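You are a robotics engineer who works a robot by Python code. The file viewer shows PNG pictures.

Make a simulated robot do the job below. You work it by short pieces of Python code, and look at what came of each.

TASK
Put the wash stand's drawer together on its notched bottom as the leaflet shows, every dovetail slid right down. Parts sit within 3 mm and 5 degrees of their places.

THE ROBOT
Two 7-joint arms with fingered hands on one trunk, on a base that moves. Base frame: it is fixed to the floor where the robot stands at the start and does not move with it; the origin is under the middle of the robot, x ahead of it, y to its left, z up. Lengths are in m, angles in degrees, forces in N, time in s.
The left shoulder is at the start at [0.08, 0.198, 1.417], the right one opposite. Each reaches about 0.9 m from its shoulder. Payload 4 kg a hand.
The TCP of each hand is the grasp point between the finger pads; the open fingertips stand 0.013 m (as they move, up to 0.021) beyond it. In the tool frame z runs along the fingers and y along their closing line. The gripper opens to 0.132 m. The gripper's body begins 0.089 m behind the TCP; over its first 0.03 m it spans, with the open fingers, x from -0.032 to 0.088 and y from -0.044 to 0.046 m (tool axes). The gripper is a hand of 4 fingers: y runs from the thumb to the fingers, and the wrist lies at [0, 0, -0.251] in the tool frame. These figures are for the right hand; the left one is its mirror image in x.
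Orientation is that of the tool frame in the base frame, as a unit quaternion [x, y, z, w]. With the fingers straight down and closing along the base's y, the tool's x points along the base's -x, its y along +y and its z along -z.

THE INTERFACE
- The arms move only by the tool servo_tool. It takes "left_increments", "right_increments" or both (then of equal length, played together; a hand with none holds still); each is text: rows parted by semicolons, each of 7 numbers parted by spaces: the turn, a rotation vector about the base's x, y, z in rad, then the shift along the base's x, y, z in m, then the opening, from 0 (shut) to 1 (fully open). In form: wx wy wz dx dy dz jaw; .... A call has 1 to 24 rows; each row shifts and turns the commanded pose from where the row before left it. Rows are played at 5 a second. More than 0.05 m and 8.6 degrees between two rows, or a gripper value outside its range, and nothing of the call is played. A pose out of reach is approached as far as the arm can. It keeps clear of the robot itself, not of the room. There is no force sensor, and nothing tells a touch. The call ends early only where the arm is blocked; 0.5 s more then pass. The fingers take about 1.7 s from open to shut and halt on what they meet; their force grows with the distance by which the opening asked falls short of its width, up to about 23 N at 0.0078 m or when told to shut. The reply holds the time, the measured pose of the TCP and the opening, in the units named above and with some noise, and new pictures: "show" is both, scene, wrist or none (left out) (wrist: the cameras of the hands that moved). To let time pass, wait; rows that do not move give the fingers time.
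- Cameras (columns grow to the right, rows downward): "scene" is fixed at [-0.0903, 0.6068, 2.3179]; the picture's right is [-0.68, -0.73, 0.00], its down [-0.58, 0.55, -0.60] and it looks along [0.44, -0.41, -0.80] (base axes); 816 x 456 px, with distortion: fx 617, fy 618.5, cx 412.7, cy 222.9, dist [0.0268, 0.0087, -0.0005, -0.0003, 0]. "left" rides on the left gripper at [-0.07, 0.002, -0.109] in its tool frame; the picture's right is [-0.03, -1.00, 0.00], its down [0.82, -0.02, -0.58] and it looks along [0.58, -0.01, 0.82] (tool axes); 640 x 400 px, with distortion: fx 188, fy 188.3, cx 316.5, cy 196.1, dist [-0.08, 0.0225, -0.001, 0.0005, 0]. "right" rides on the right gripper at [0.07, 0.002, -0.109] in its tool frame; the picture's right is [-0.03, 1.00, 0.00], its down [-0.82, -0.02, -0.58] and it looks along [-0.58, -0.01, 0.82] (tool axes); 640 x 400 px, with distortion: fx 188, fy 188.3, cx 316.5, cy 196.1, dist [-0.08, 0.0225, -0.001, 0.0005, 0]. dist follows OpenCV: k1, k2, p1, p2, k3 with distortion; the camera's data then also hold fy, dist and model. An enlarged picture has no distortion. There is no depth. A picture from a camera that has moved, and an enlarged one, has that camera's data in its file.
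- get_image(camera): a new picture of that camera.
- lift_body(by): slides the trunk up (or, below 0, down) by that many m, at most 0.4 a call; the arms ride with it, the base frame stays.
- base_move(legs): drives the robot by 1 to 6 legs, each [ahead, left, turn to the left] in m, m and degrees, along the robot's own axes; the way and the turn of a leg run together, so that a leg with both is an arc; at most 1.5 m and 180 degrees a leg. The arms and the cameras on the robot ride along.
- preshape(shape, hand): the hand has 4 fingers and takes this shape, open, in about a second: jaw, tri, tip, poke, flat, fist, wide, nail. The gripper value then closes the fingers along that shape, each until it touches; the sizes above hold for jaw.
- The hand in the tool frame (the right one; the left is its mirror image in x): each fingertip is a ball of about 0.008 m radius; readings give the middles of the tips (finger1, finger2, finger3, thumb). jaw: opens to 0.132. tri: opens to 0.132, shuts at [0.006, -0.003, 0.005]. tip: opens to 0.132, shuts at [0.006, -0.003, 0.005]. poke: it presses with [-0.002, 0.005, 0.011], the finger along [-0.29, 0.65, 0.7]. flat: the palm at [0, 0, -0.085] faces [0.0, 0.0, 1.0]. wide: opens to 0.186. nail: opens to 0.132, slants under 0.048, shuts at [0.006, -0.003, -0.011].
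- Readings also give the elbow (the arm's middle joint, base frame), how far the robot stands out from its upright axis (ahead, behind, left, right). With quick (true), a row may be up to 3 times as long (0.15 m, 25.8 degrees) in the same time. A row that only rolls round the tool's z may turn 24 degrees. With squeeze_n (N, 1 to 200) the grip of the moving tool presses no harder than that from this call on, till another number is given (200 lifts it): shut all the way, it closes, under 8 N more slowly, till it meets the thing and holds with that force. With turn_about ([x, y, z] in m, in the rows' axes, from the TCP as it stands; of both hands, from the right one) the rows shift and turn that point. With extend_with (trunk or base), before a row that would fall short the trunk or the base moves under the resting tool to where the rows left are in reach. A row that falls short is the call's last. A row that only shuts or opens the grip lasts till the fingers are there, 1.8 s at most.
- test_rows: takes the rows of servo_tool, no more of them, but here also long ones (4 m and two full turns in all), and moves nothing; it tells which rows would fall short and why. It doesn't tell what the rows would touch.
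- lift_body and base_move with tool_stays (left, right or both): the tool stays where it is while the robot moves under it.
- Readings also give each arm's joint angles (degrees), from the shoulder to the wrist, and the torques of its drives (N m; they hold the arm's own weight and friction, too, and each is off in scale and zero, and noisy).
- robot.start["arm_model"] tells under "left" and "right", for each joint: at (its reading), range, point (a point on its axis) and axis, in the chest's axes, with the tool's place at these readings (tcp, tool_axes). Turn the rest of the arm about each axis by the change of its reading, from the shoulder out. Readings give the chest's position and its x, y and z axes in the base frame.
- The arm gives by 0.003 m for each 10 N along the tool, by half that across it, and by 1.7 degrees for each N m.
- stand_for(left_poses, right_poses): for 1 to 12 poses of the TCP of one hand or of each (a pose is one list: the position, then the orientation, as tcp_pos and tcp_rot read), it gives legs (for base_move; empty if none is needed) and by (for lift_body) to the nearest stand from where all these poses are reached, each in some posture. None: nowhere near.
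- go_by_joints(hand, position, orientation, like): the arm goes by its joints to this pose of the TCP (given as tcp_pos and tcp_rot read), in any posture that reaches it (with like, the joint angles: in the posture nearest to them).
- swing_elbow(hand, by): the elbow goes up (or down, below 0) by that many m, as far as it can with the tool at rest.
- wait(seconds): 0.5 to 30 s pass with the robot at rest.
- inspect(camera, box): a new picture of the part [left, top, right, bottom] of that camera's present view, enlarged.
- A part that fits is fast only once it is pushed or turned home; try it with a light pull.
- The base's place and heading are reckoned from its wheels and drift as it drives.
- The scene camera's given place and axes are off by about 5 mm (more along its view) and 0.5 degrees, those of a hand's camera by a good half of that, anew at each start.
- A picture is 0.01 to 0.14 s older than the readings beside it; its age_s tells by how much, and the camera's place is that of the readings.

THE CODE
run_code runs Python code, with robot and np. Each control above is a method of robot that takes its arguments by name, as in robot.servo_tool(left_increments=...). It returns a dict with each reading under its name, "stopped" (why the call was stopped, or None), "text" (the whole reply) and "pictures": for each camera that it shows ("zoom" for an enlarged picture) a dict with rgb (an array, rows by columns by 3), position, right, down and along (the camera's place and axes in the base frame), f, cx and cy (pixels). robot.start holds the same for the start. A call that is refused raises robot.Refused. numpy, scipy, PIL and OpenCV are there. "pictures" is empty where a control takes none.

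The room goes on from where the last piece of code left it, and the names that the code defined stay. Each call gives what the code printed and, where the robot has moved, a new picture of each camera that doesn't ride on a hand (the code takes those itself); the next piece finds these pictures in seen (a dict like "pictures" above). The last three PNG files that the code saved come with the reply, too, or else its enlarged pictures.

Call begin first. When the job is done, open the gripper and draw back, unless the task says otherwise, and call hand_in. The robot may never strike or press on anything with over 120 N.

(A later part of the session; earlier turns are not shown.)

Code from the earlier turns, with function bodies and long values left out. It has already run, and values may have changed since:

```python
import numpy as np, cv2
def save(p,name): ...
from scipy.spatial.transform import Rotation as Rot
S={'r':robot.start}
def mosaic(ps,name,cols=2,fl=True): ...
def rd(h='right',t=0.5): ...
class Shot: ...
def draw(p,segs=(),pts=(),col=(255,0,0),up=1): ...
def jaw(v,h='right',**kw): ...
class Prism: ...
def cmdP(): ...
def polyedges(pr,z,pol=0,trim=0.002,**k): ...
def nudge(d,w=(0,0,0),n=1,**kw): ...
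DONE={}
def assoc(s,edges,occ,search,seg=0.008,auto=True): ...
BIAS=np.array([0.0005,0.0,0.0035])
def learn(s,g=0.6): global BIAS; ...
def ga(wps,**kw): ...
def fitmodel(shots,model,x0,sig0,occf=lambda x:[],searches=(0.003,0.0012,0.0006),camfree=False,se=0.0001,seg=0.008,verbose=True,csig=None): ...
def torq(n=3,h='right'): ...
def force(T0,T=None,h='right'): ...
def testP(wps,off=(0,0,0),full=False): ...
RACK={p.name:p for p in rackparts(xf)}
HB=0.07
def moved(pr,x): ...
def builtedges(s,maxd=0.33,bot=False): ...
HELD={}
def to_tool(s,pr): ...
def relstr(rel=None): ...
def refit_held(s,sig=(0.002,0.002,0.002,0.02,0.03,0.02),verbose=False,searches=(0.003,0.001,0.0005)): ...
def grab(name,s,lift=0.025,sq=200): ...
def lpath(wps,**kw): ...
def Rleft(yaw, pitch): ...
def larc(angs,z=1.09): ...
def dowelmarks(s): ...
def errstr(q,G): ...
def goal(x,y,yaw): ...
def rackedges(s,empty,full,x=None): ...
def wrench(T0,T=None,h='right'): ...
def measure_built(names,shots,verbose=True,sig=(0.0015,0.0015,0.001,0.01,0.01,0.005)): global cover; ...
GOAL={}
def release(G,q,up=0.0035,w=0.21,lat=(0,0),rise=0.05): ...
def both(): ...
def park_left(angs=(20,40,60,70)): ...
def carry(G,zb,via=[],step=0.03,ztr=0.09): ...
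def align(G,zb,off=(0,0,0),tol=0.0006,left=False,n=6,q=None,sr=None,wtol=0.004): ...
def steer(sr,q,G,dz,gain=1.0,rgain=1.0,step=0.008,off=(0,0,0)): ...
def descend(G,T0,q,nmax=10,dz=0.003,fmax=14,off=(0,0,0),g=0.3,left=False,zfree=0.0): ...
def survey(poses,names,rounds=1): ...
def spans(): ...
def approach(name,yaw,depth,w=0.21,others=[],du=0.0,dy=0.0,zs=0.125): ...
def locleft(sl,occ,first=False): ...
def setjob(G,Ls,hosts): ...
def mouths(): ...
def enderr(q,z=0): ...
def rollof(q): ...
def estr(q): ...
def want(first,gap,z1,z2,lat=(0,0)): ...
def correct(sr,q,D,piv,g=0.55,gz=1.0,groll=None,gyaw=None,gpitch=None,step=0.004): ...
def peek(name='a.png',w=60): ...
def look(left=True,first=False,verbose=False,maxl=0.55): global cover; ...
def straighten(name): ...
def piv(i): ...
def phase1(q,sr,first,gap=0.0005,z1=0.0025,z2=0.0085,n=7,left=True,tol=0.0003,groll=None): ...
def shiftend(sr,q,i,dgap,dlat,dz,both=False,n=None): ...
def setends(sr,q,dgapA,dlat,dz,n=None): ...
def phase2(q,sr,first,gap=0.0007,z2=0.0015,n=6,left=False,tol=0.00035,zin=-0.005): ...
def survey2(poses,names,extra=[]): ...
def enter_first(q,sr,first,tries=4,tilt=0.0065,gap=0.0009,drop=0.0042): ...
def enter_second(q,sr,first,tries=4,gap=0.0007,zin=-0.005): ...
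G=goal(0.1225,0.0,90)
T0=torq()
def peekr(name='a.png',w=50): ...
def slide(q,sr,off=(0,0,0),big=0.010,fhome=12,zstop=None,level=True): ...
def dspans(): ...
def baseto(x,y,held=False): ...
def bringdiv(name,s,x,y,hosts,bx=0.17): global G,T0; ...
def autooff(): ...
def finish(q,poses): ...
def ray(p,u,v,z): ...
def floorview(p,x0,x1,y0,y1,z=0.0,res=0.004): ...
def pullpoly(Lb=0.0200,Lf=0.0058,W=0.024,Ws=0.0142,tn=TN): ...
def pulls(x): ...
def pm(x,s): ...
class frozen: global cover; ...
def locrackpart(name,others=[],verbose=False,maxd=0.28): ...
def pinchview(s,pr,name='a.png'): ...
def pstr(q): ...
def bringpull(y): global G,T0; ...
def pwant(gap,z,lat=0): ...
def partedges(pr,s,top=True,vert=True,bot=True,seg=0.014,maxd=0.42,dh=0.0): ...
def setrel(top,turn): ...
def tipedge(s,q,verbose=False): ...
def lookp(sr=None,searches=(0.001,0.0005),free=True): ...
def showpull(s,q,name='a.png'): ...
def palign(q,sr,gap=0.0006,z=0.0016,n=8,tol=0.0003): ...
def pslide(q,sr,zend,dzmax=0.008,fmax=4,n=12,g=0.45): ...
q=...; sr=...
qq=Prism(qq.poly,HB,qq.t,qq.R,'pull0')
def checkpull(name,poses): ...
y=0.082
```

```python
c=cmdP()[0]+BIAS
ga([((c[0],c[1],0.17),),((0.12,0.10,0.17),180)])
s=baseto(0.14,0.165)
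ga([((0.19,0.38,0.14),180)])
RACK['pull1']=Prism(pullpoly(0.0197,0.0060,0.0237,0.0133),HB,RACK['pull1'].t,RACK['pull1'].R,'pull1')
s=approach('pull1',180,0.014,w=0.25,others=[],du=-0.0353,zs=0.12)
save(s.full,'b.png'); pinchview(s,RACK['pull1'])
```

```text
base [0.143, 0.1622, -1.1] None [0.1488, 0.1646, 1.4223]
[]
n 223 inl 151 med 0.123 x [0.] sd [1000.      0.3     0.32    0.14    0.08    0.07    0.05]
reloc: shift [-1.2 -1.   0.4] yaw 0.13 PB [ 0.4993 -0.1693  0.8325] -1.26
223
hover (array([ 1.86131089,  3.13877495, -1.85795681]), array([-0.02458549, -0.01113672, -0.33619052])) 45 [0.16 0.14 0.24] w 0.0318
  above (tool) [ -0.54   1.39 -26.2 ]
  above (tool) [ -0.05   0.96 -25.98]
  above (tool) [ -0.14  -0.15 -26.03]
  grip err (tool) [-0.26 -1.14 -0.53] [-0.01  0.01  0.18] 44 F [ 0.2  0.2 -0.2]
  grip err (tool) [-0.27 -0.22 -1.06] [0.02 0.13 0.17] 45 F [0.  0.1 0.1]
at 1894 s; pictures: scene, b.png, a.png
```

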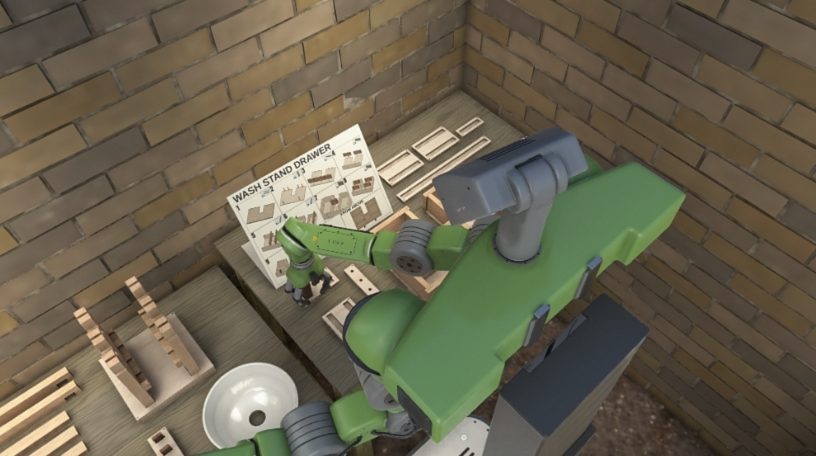

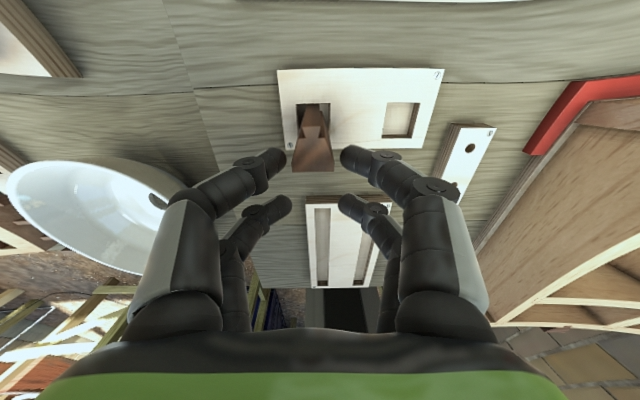

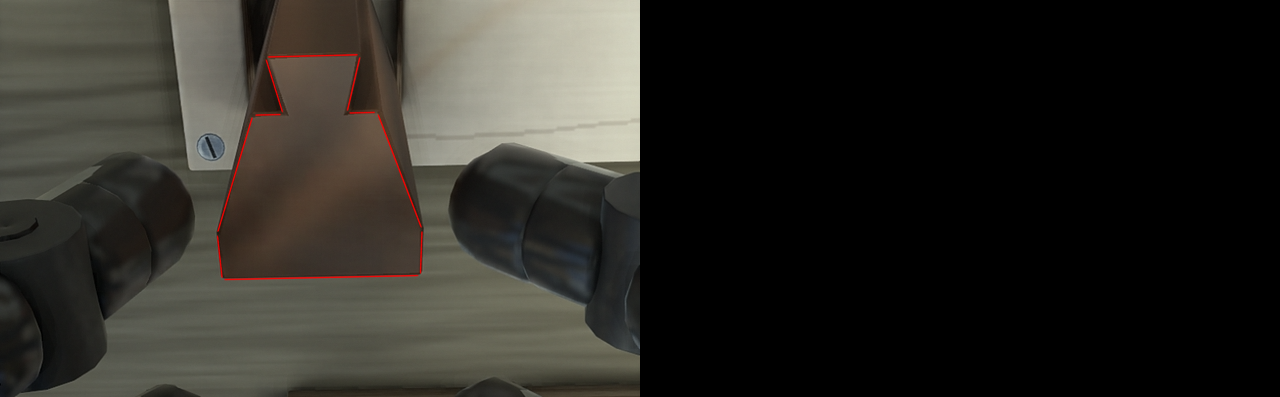

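```python
for i in range(4):
    R,t=to_tool(s,RACK['pull1']); top=(t+R@[0,0,HB])*1000; print(top.round(2))
    e=np.array([35.3,0.6,-9.0])-top
    if abs(e[0])<0.6 and abs(e[1])<0.8 and abs(e[2])<1.3: break
    nudge(-0.7*s.tool()[1].apply(e/1000)); s=locrackpart('pull1',[])
assert abs(e[0])<0.9 and abs(e[1])<1.0
pr=RACK.pop('pull1'); HELD.clear(); HELD.update(name='pull1',poly=pr.poly,rel=to_tool(s,pr)); HELD['R0']=np.round(HELD['rel'][0]); print('before',relstr())
T0=torq(2); jaw(0.0,squeeze_n=200); rd(); print(S['r']['right_fingertips'])
nudge((0,0,0.006),n=3); print('F',force(T0).round(1)); nudge((0,0,0.019),n=4); print('F',force(T0).round(1))
setrel([top[0]+0.2,1.5,top[2]+0.3],[0.8,-1.0,-1.0])
s=Shot(); q=refit_held(s,sig=(0.001,0.001,0.0004,0.02,0.03,0.03),verbose=True,searches=(0.0012,0.0006,0.0004)); print(relstr()); showpull(s,q); save(s.full,'b.png')
```

```text
[36.25  1.03 -8.02]
[36.22  1.04 -7.95]
[34.75  0.89 -7.87]
before top in tool [34.75  0.89 -7.87] turn(tool xyz) [0.08 0.08 0.25]
[[0.0181, 0.0183, 0.0053], [-0.0182, 0.0055, 0.005], [-0.0187, -0.0058, 0.0047], [0.0185, -0.016, 0.0053]]
F [-0.1 -0.1 -0. ]
F [-0.  -0.  -0.4]
n 49 inl 43 med 0.059 x [ 0.09  1.17 -1.56  7.06  2.99 17.33] sd [0.06 0.02 0.18 1.08 1.16 3.36]
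top in tool [34.92  2.93 -9.13] turn(tool xyz) [ 1.21 -0.82 -0.01]
at 1903 s; pictures: scene, a.png, b.png
```

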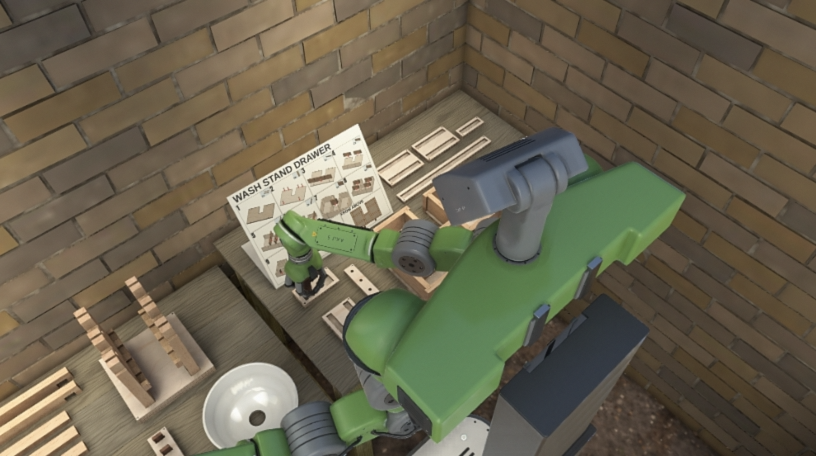

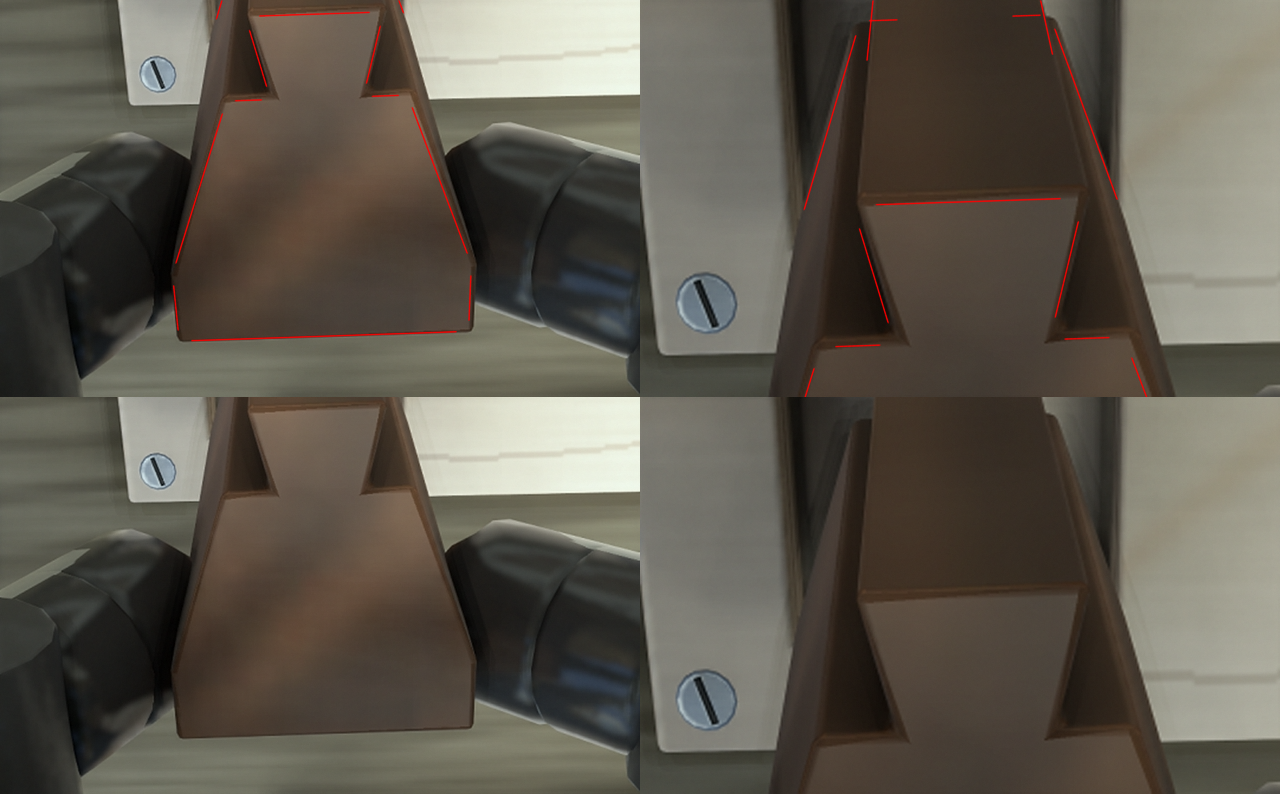

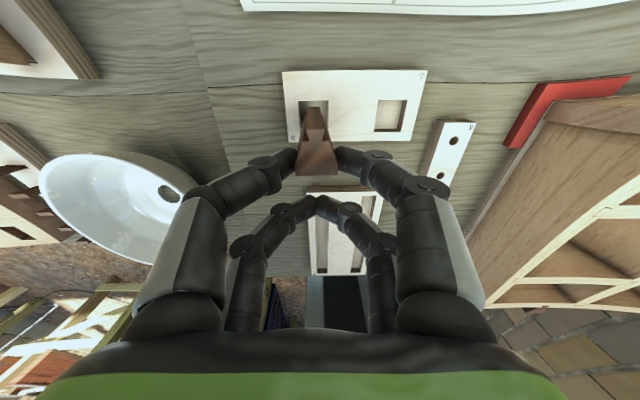

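```python
def bringpull(y):
    global G,T0
    c=cmdP()[0]+BIAS
    ga([((c[0],c[1],0.165),),((0.10,0.12,0.165),180)])
    baseto(0.04,0.02,held=True)
    G=goal(-0.0079,y,0); setjob(G,0.0,[None,'front'])
    R,t=HELD['rel']; Rt=Rot.from_matrix(G.R@R.T); pt=G.t-Rt.apply(t)
    print(testP([(pt+[0,0,0.1],Rt),(pt,Rt)]))
    carry(G,0.083,ztr=0.1); rd(); print(S['r']['right_joint angles'])
    T0=torq(); q,sr=lookp(); learn(sr); print(pstr(q),lookp.n,relstr()); showpull(sr,q); save(sr.full,'b.png'); return q,sr
q,sr=bringpull(-0.082)
```

```text
base [0.0422, 0.0188, -0.6] None [0.0427, 0.0228, 1.4226]
[]
n 181 inl 146 med 0.092 x [0.] sd [1000.      0.39    0.43    0.15    0.1     0.09    0.06]
reloc: shift [0.5 2.  0. ] yaw 0.15 PB [ 0.4984 -0.1708  0.8325] -1.41
181
every row is in reach
[10.7, -37.0, 76.3, 66.0, 131.3, 131.2, -148.0]
gap -1.00 lat 1.52 z 13.27 | top gap -1.11 lat 1.89 | turn [-0.3   0.1   0.15] (147, 0.045, 49, 0.049, [np.float64(-0.31), np.float64(-0.04)]) top in tool [35.36  2.82 -9.04] turn(tool xyz) [ 0.73 -1.12 -0.44]
at 1917 s; pictures: scene, a.png, b.png
```

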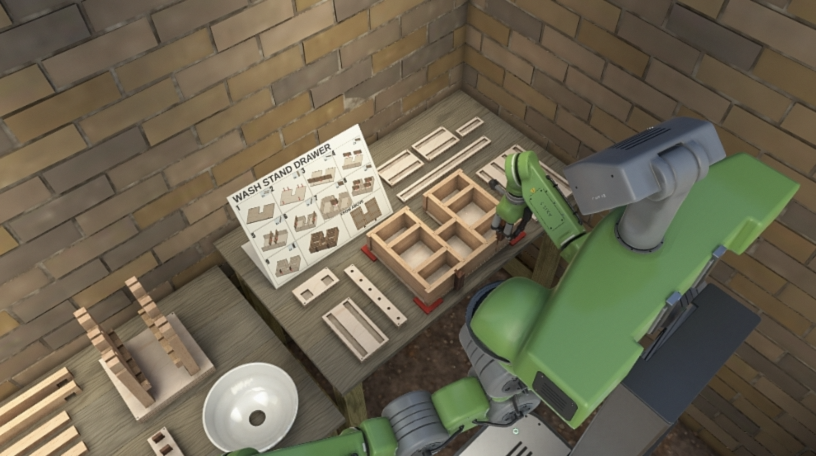

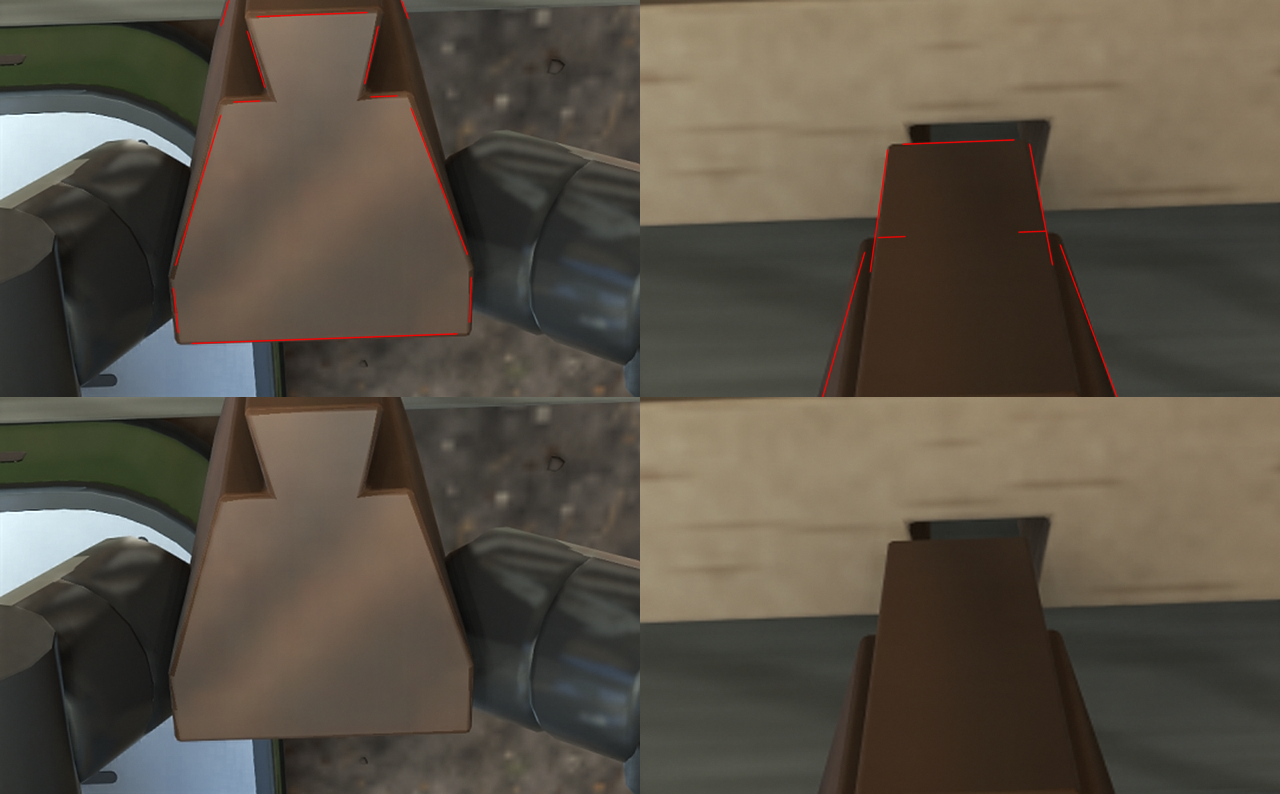

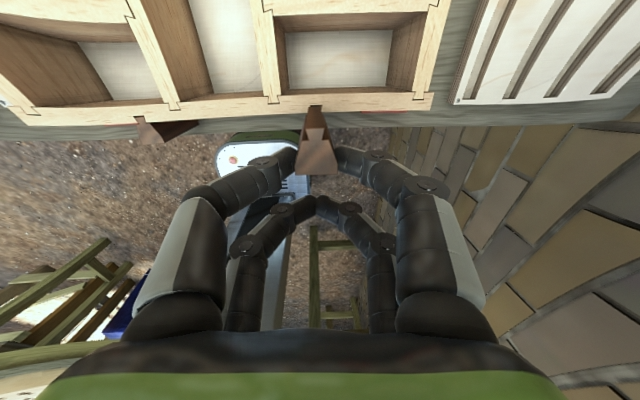

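```python
q,sr,ok=palign(q,sr,n=7); print(ok); showpull(sr,q)
```

```text
gap 1.16 lat -1.15 z 4.10 | top gap 0.99 lat -0.86 | turn [-0.24  0.14  0.01] (133, 0.053, 52, 0.056, [np.float64(-0.16), np.float64(-0.11)]) [35.36  2.83 -9.06] turn(tool xyz) [ 0.8  -1.12 -0.31]
gap 0.31 lat 0.12 z 1.81 | top gap 0.11 lat 0.51 | turn [-0.32  0.16  0.02] (131, 0.054, 52, 0.06, [np.float64(-0.11), np.float64(-0.07)]) [35.36  2.82 -9.05] turn(tool xyz) [ 0.74 -1.12 -0.31]
True
at 1920 s; pictures: scene, a.png
```

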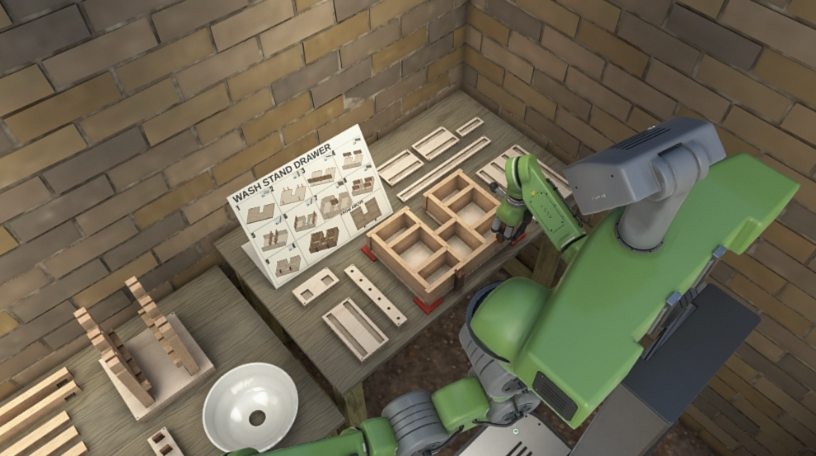

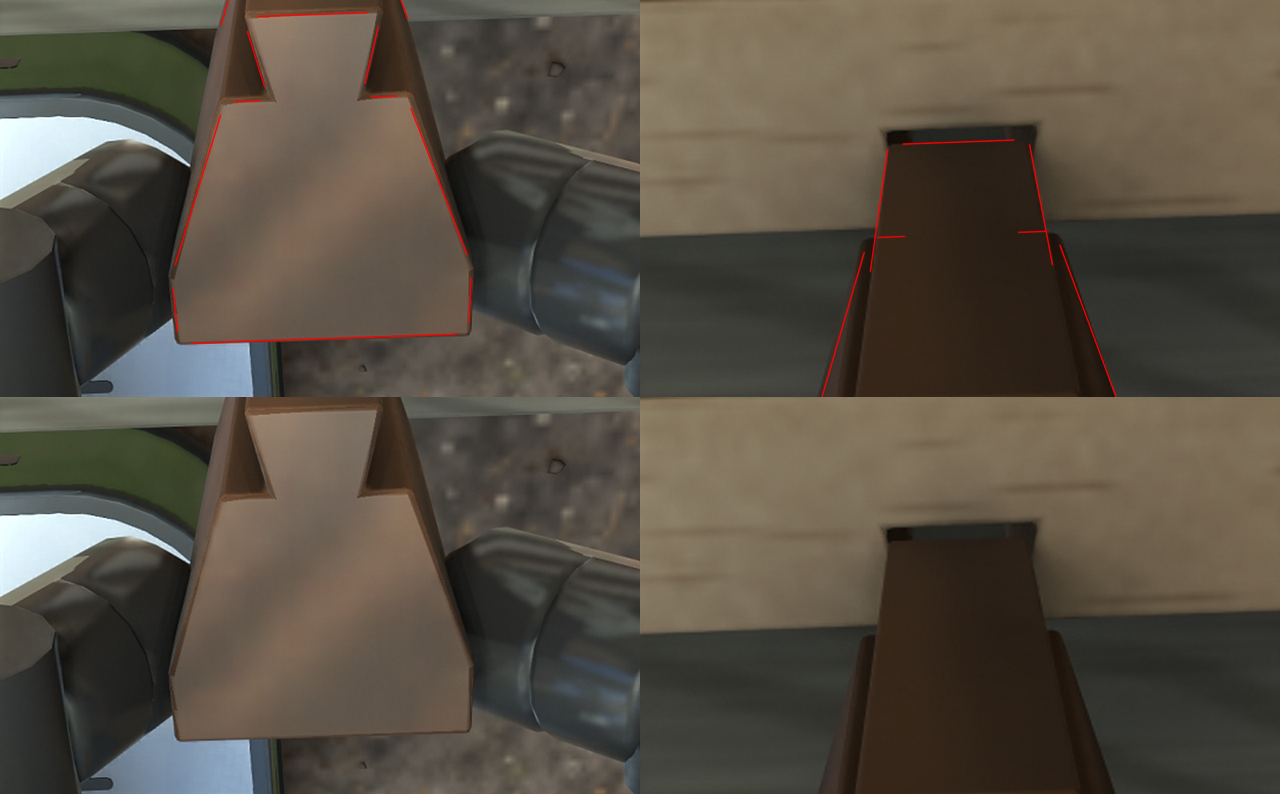

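```python
nudge((-0.00015,-0.00005,-0.0035),n=3); print(force(T0).round(1))
q,sr=lookp(); print(pstr(q),lookp.n,relstr()); showpull(sr,q)
```

```text
[ 0.2 -0.   0. ]
gap 1.31 lat -0.12 z -1.03 | top gap 1.10 lat 0.24 | turn [-0.3   0.17 -0.01] (129, 0.054, 52, 0.064, [np.float64(-0.12), np.float64(-0.12)]) top in tool [35.36  2.83 -9.06] turn(tool xyz) [ 0.76 -1.13 -0.28]
at 1922 s; pictures: scene, a.png
```

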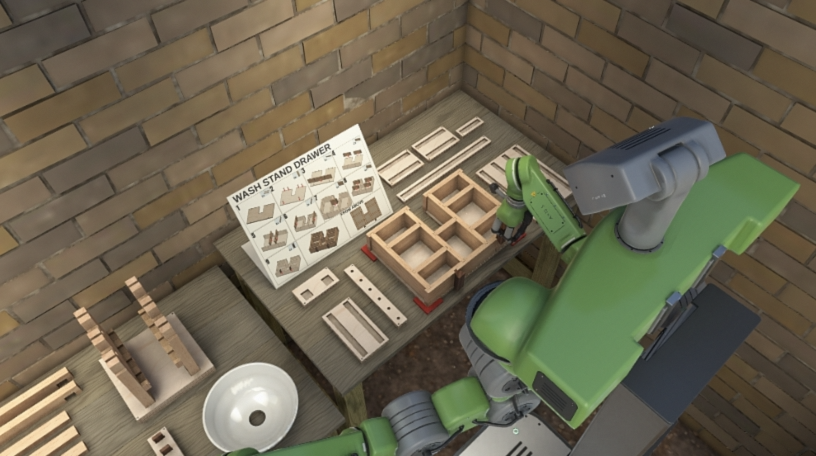

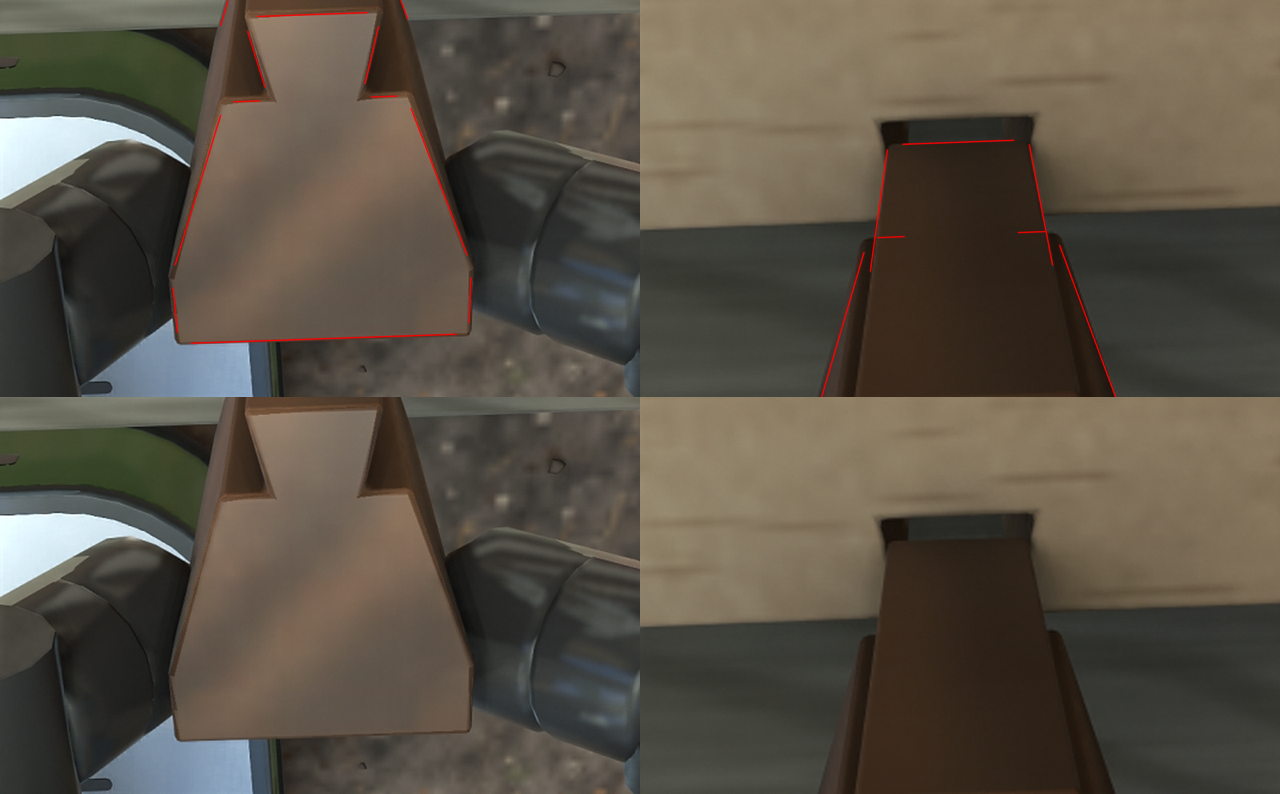

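```python
for dz in (0.002,0.003):
    e=enderr(q)[1]
    nudge((0.55*(e[0]-0.0006),-0.3*e[1],-dz),n=2); F=force(T0)
    q,sr=lookp(free=enderr(q)[1][2]>-0.002); print(F.round(1),pstr(q),lookp.n,relstr())
    if F[2]>2: break
showpull(sr,q)
```

```text
[ 0.4 -0.3 -0.2] gap 0.73 lat -0.10 z -3.26 | top gap 0.58 lat 0.89 | turn [-0.81  0.13  0.27] (127, 0.044, 50, 0.054, [np.float64(-0.07), np.float64(-0.1)]) top in tool [35.25  2.71 -9.08] turn(tool xyz) [ 0.28 -1.08 -0.58]
[ 0.2 -0.6  0.4] gap 1.51 lat 0.01 z -6.77 | top gap 1.70 lat 1.25 | turn [-1.01 -0.15 -0.14] (122, 0.045, 44, 0.091, []) top in tool [35.09  2.66 -9.17] turn(tool xyz) [ 0.09 -0.86 -0.18]
at 1927 s; pictures: scene, a.png
```

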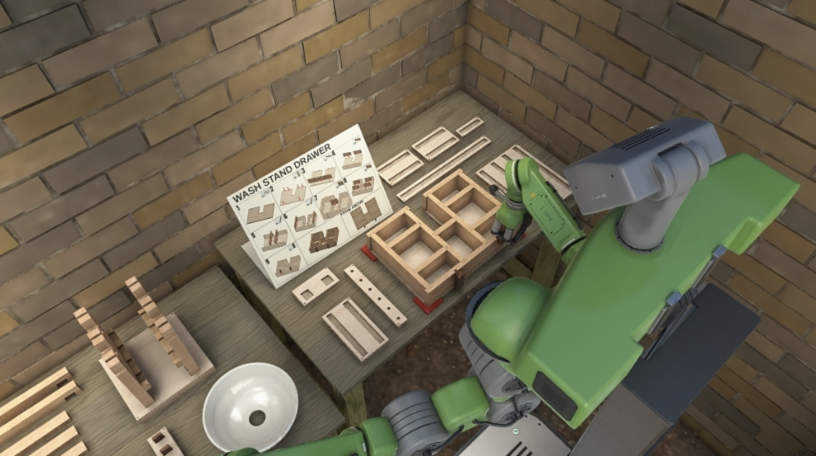

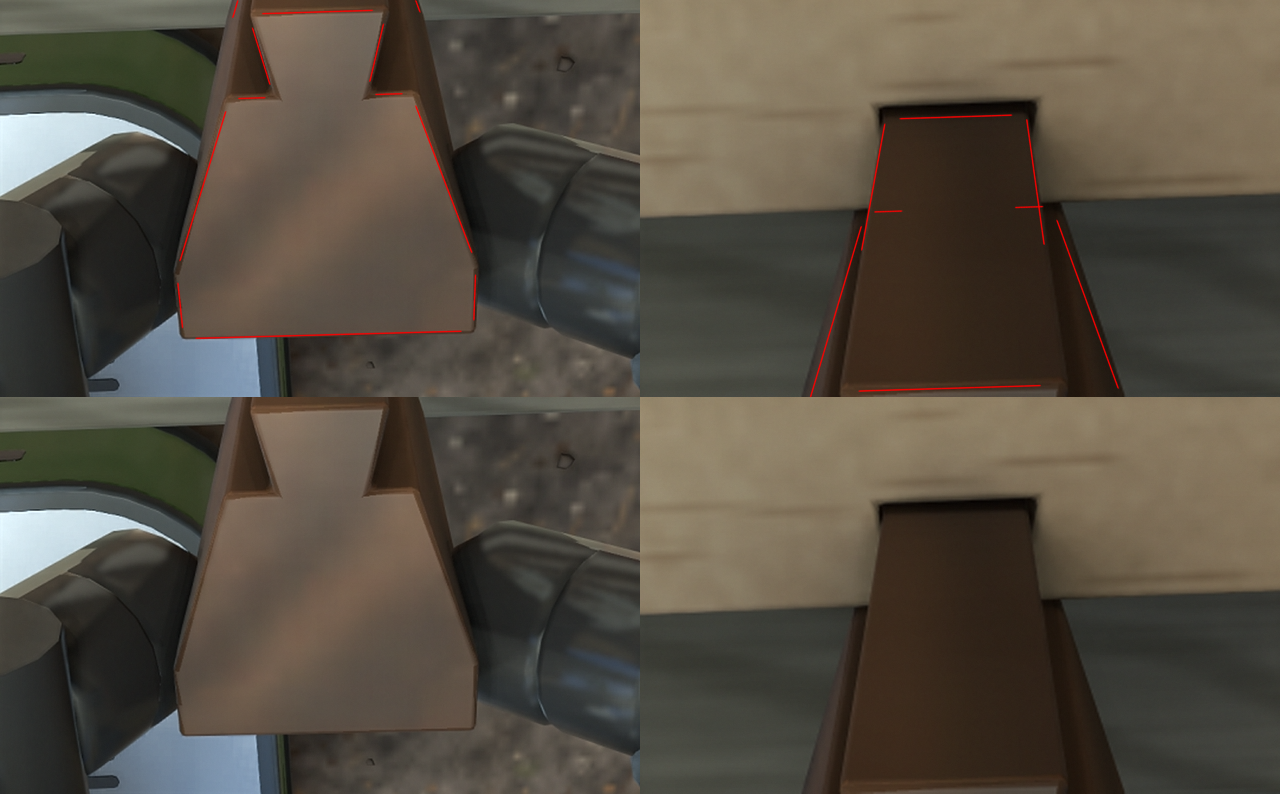

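```python
q,sr=pslide(q,sr,0.018); q,sr=pslide(q,sr,0.003,dzmax=0.005); showpull(sr,q)
```

```text
[-0.4  0.6  0.4] gap -1.03 lat 0.03 z -14.03 | top gap -0.95 lat -0.09 | turn [ 0.1  -0.07  0.29] (124, 0.045, 38, 0.084, []) [35.64  2.71 -9.18] turn(tool xyz) [ 1.14 -0.94 -0.52]
[-1.3 -0.1  1.4] gap -0.29 lat -0.09 z -21.80 | top gap -0.41 lat 0.40 | turn [-0.41  0.1   0.12] (122, 0.047, 36, 0.066, []) [35.55  2.65 -9.21] turn(tool xyz) [ 0.64 -0.97 -0.4 ]
[-0.3  0.5  0.7] gap 0.45 lat -0.44 z -30.02 | top gap 0.40 lat 0.13 | turn [-0.46  0.05  0.65] (118, 0.04, 34, 0.047, []) [35.31  2.65 -9.19] turn(tool xyz) [ 0.6  -0.97 -0.9 ]
[-0.1  0.6  0.5] gap 0.63 lat -0.37 z -38.48 | top gap 0.64 lat 0.60 | turn [-0.8  -0.01  0.45] (113, 0.045, 30, 0.066, []) [35.23  2.24 -9.19] turn(tool xyz) [ 0.25 -0.96 -0.7 ]
[-0.8  0.3  1.2] gap 0.68 lat 0.66 z -46.24 | top gap 0.66 lat 0.51 | turn [0.12 0.02 0.27] (111, 0.047, 30, 0.053, []) [35.18  2.27 -9.2 ] turn(tool xyz) [ 1.15 -0.95 -0.52]
[ 1.  -0.8  2.8] gap 1.84 lat 0.98 z -52.82 | top gap 2.06 lat 0.21 | turn [ 0.63 -0.18 -0.06] (111, 0.054, 30, 0.062, []) [34.93  2.6  -9.16] turn(tool xyz) [ 1.61 -0.91 -0.28]
[0.2 1.6 4.6] gap 2.18 lat 0.77 z -56.21 | top gap 2.11 lat 0.11 | turn [0.54 0.05 0.93] (109, 0.053, 30, 0.053, []) [34.65  2.31 -9.13] turn(tool xyz) [ 1.77 -0.89 -1.16]
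at 1944 s; pictures: scene, a.png
```

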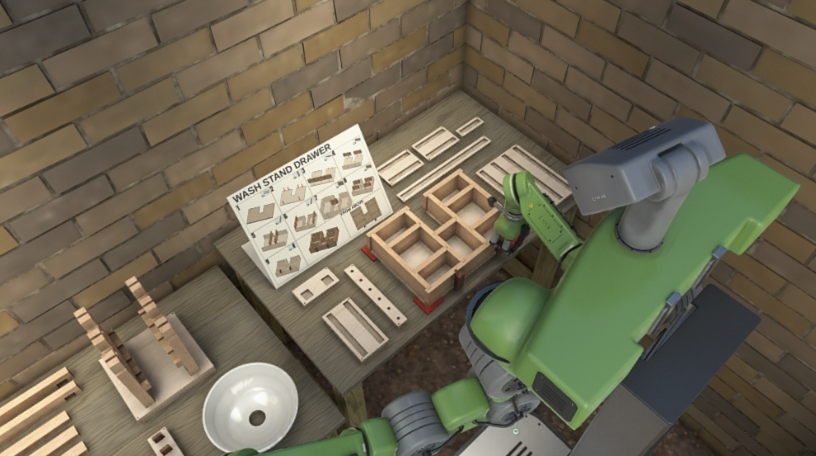

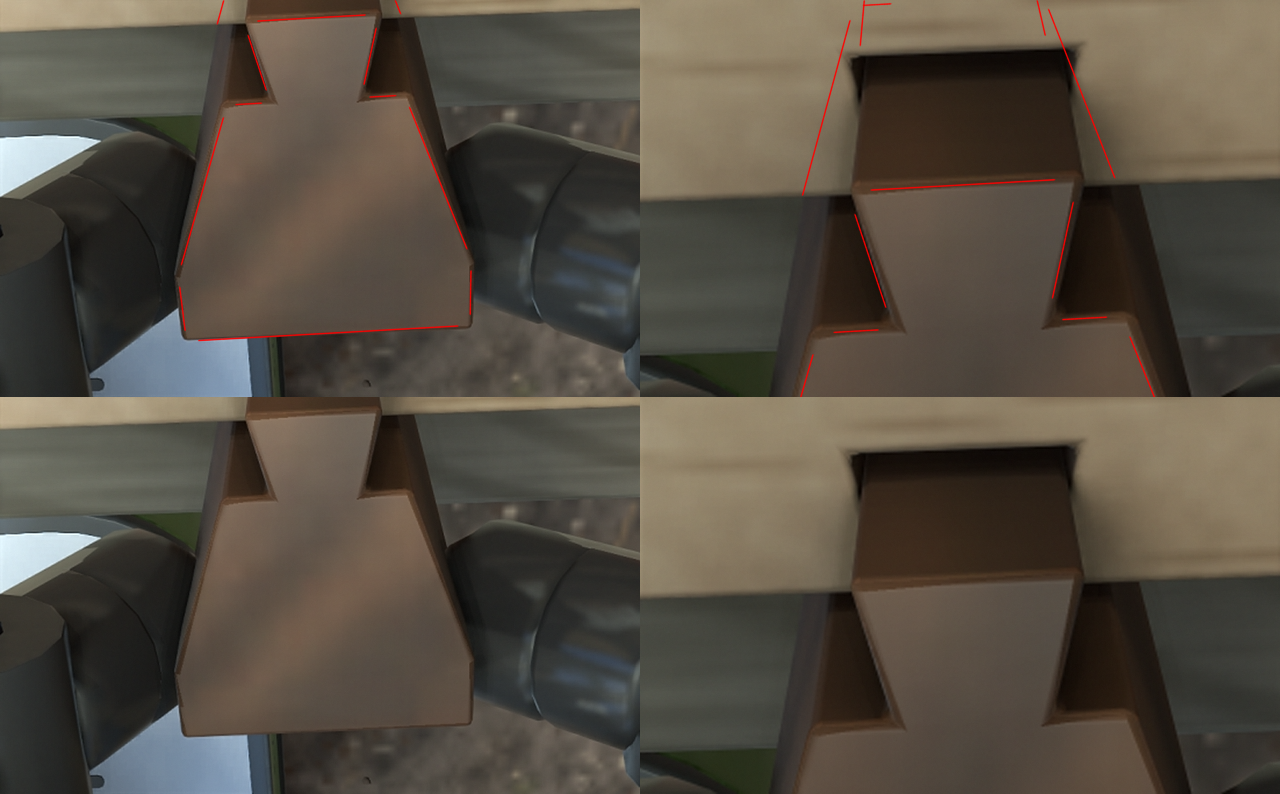

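```python
for i in range(3):
    t=enderr(q,HB)[1]
    if t[0]<0.001: break
    nudge((0.75*(t[0]-0.0005),-0.3*t[1],0.0007 if i==0 else 0)); F=force(T0); q,sr=lookp(free=False); print(F.round(1),pstr(q),relstr()[12:])
q,sr=pslide(q,sr,0.003,dzmax=0.004); showpull(sr,q)
```

```text
[-1.   2.5  0.6] gap 1.09 lat 0.69 z -57.64 | top gap 0.76 lat -0.20 | turn [0.73 0.26 1.42] [35.    2.17 -9.12] turn(tool xyz) [ 2.04 -0.9  -1.58]
[-0.3  2.4  2.1] gap 1.13 lat 0.98 z -61.00 | top gap 1.11 lat -0.17 | turn [0.94 0.   1.39] (110, 0.06, 30, 0.029, []) [34.89  2.17 -9.11] turn(tool xyz) [ 2.22 -0.89 -1.55]
[-1.8  3.2  2.7] gap 0.91 lat 0.66 z -64.52 | top gap 0.79 lat -0.07 | turn [0.6  0.09 0.73] (104, 0.048, 30, 0.042, []) [35.23  2.44 -9.13] turn(tool xyz) [ 1.91 -0.91 -0.83]
[-2.2  2.4  2.8] gap 1.04 lat 0.39 z -67.07 | top gap 0.79 lat -0.04 | turn [0.35 0.2  0.74] (93, 0.045, 30, 0.039, []) [35.21  2.53 -9.16] turn(tool xyz) [ 1.7  -0.92 -0.88]
at 1953 s; pictures: scene, a.png
```

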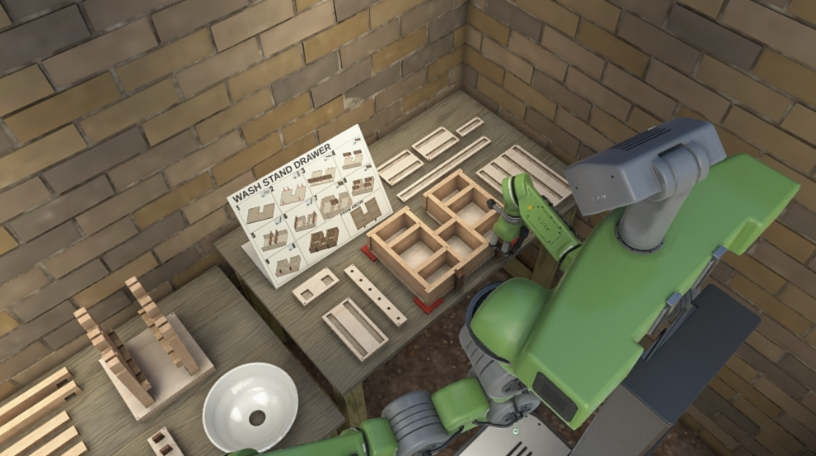

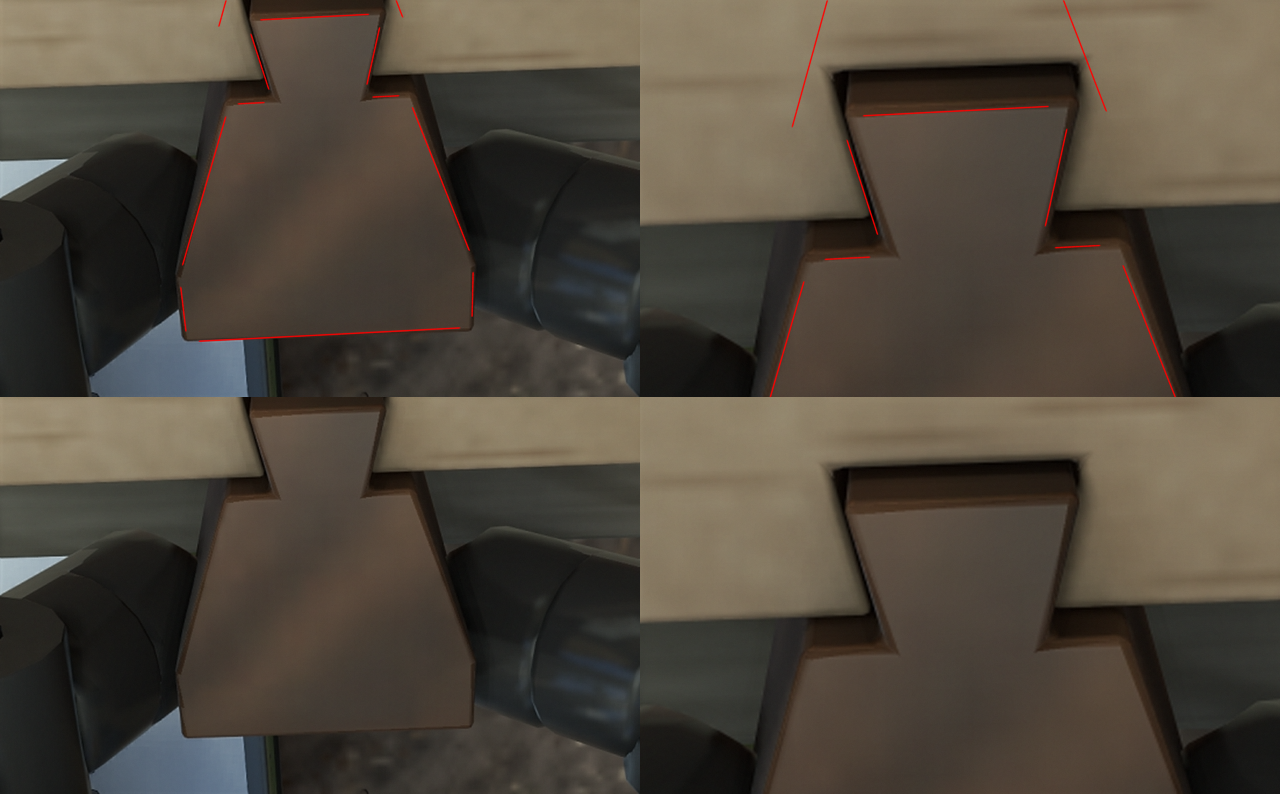

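```python
for i in range(5):
    t=enderr(q,HB)[1]; nudge((0.3*(t[0]-0.0006),0.0002*F[1],-0.0018)); F=force(T0); q,sr=lookp(free=False); print(F.round(1),pstr(q),lookp.n,relstr()[12:])
    if F[2]>5.5: break
showpull(sr,q)
```

```text
[-2.5  1.7  2.1] gap 1.02 lat 0.41 z -69.03 | top gap 0.82 lat 0.09 | turn [0.26 0.16 0.4 ] (92, 0.043, 30, 0.026, []) [35.28  2.65 -9.17] turn(tool xyz) [ 1.61 -0.92 -0.61]
[-3.8  1.5  3.5] gap 0.86 lat 0.94 z -70.39 | top gap 0.82 lat -0.08 | turn [0.83 0.03 0.08] (92, 0.046, 30, 0.038, []) [35.16  2.73 -9.19] turn(tool xyz) [ 2.18 -0.91 -0.28]
[-5.2  0.7  4.3] gap 0.89 lat 0.80 z -71.12 | top gap 0.85 lat 0.32 | turn [0.39 0.02 1.44] (91, 0.036, 30, 0.048, []) [34.48  2.43 -9.25] turn(tool xyz) [ 1.86 -0.96 -1.84]
[-3.8  0.   6.9] gap 0.79 lat 0.57 z -71.20 | top gap 0.90 lat 0.32 | turn [ 0.2  -0.1   1.55] (90, 0.045, 30, 0.062, []) [34.51  2.55 -9.33] turn(tool xyz) [ 1.69 -1.01 -1.98]
at 1961 s; pictures: scene, a.png
```

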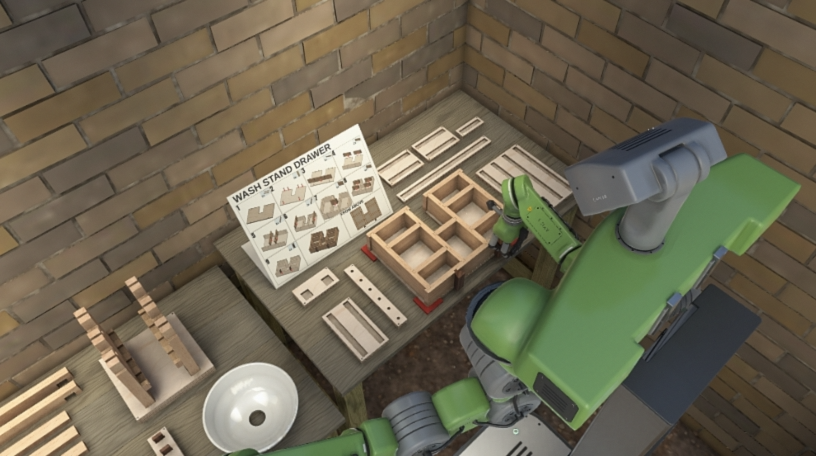

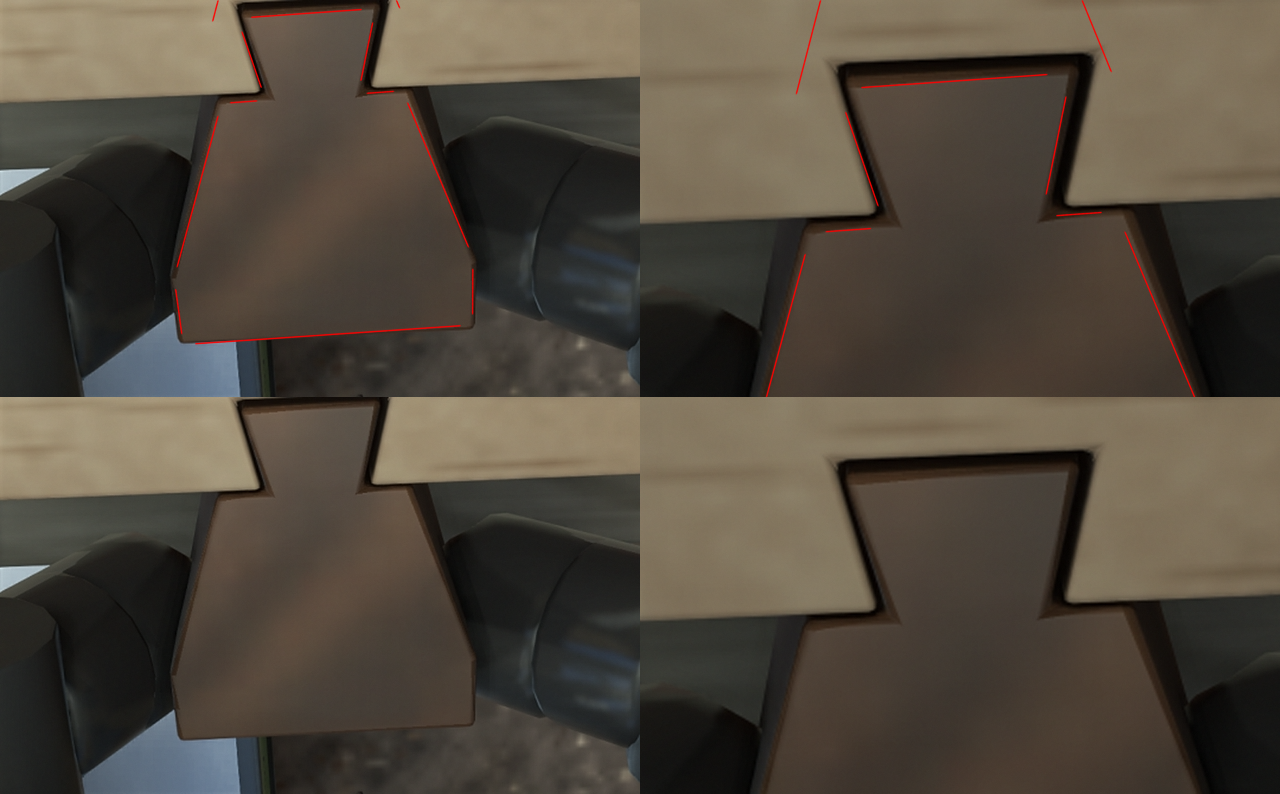

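```python
qq=pwant(0.0007,-HB); qq=Prism(qq.poly,HB,qq.t,qq.R,'pull1')
release(G,qq,up=0.002,w=0.27,lat=(-0.0004,0),rise=0.04)
y=-0.082
sh=checkpull('pull1',[((-0.045,y,0.11),180),((-0.05,y+0.04,0.13),180),((-0.05,y-0.04,0.13),180)])
```

```text
pull1 bottom [-1.15 -0.08 -0.03] turn [ 0.   -0.06  0.93] ends [-1.2 -0.2 -0. ] [-1.2  0.  -0. ] [0.07 0.07 0.11 1.94 1.91 2.37]
at 1969 s; pictures: scene, a.png
```

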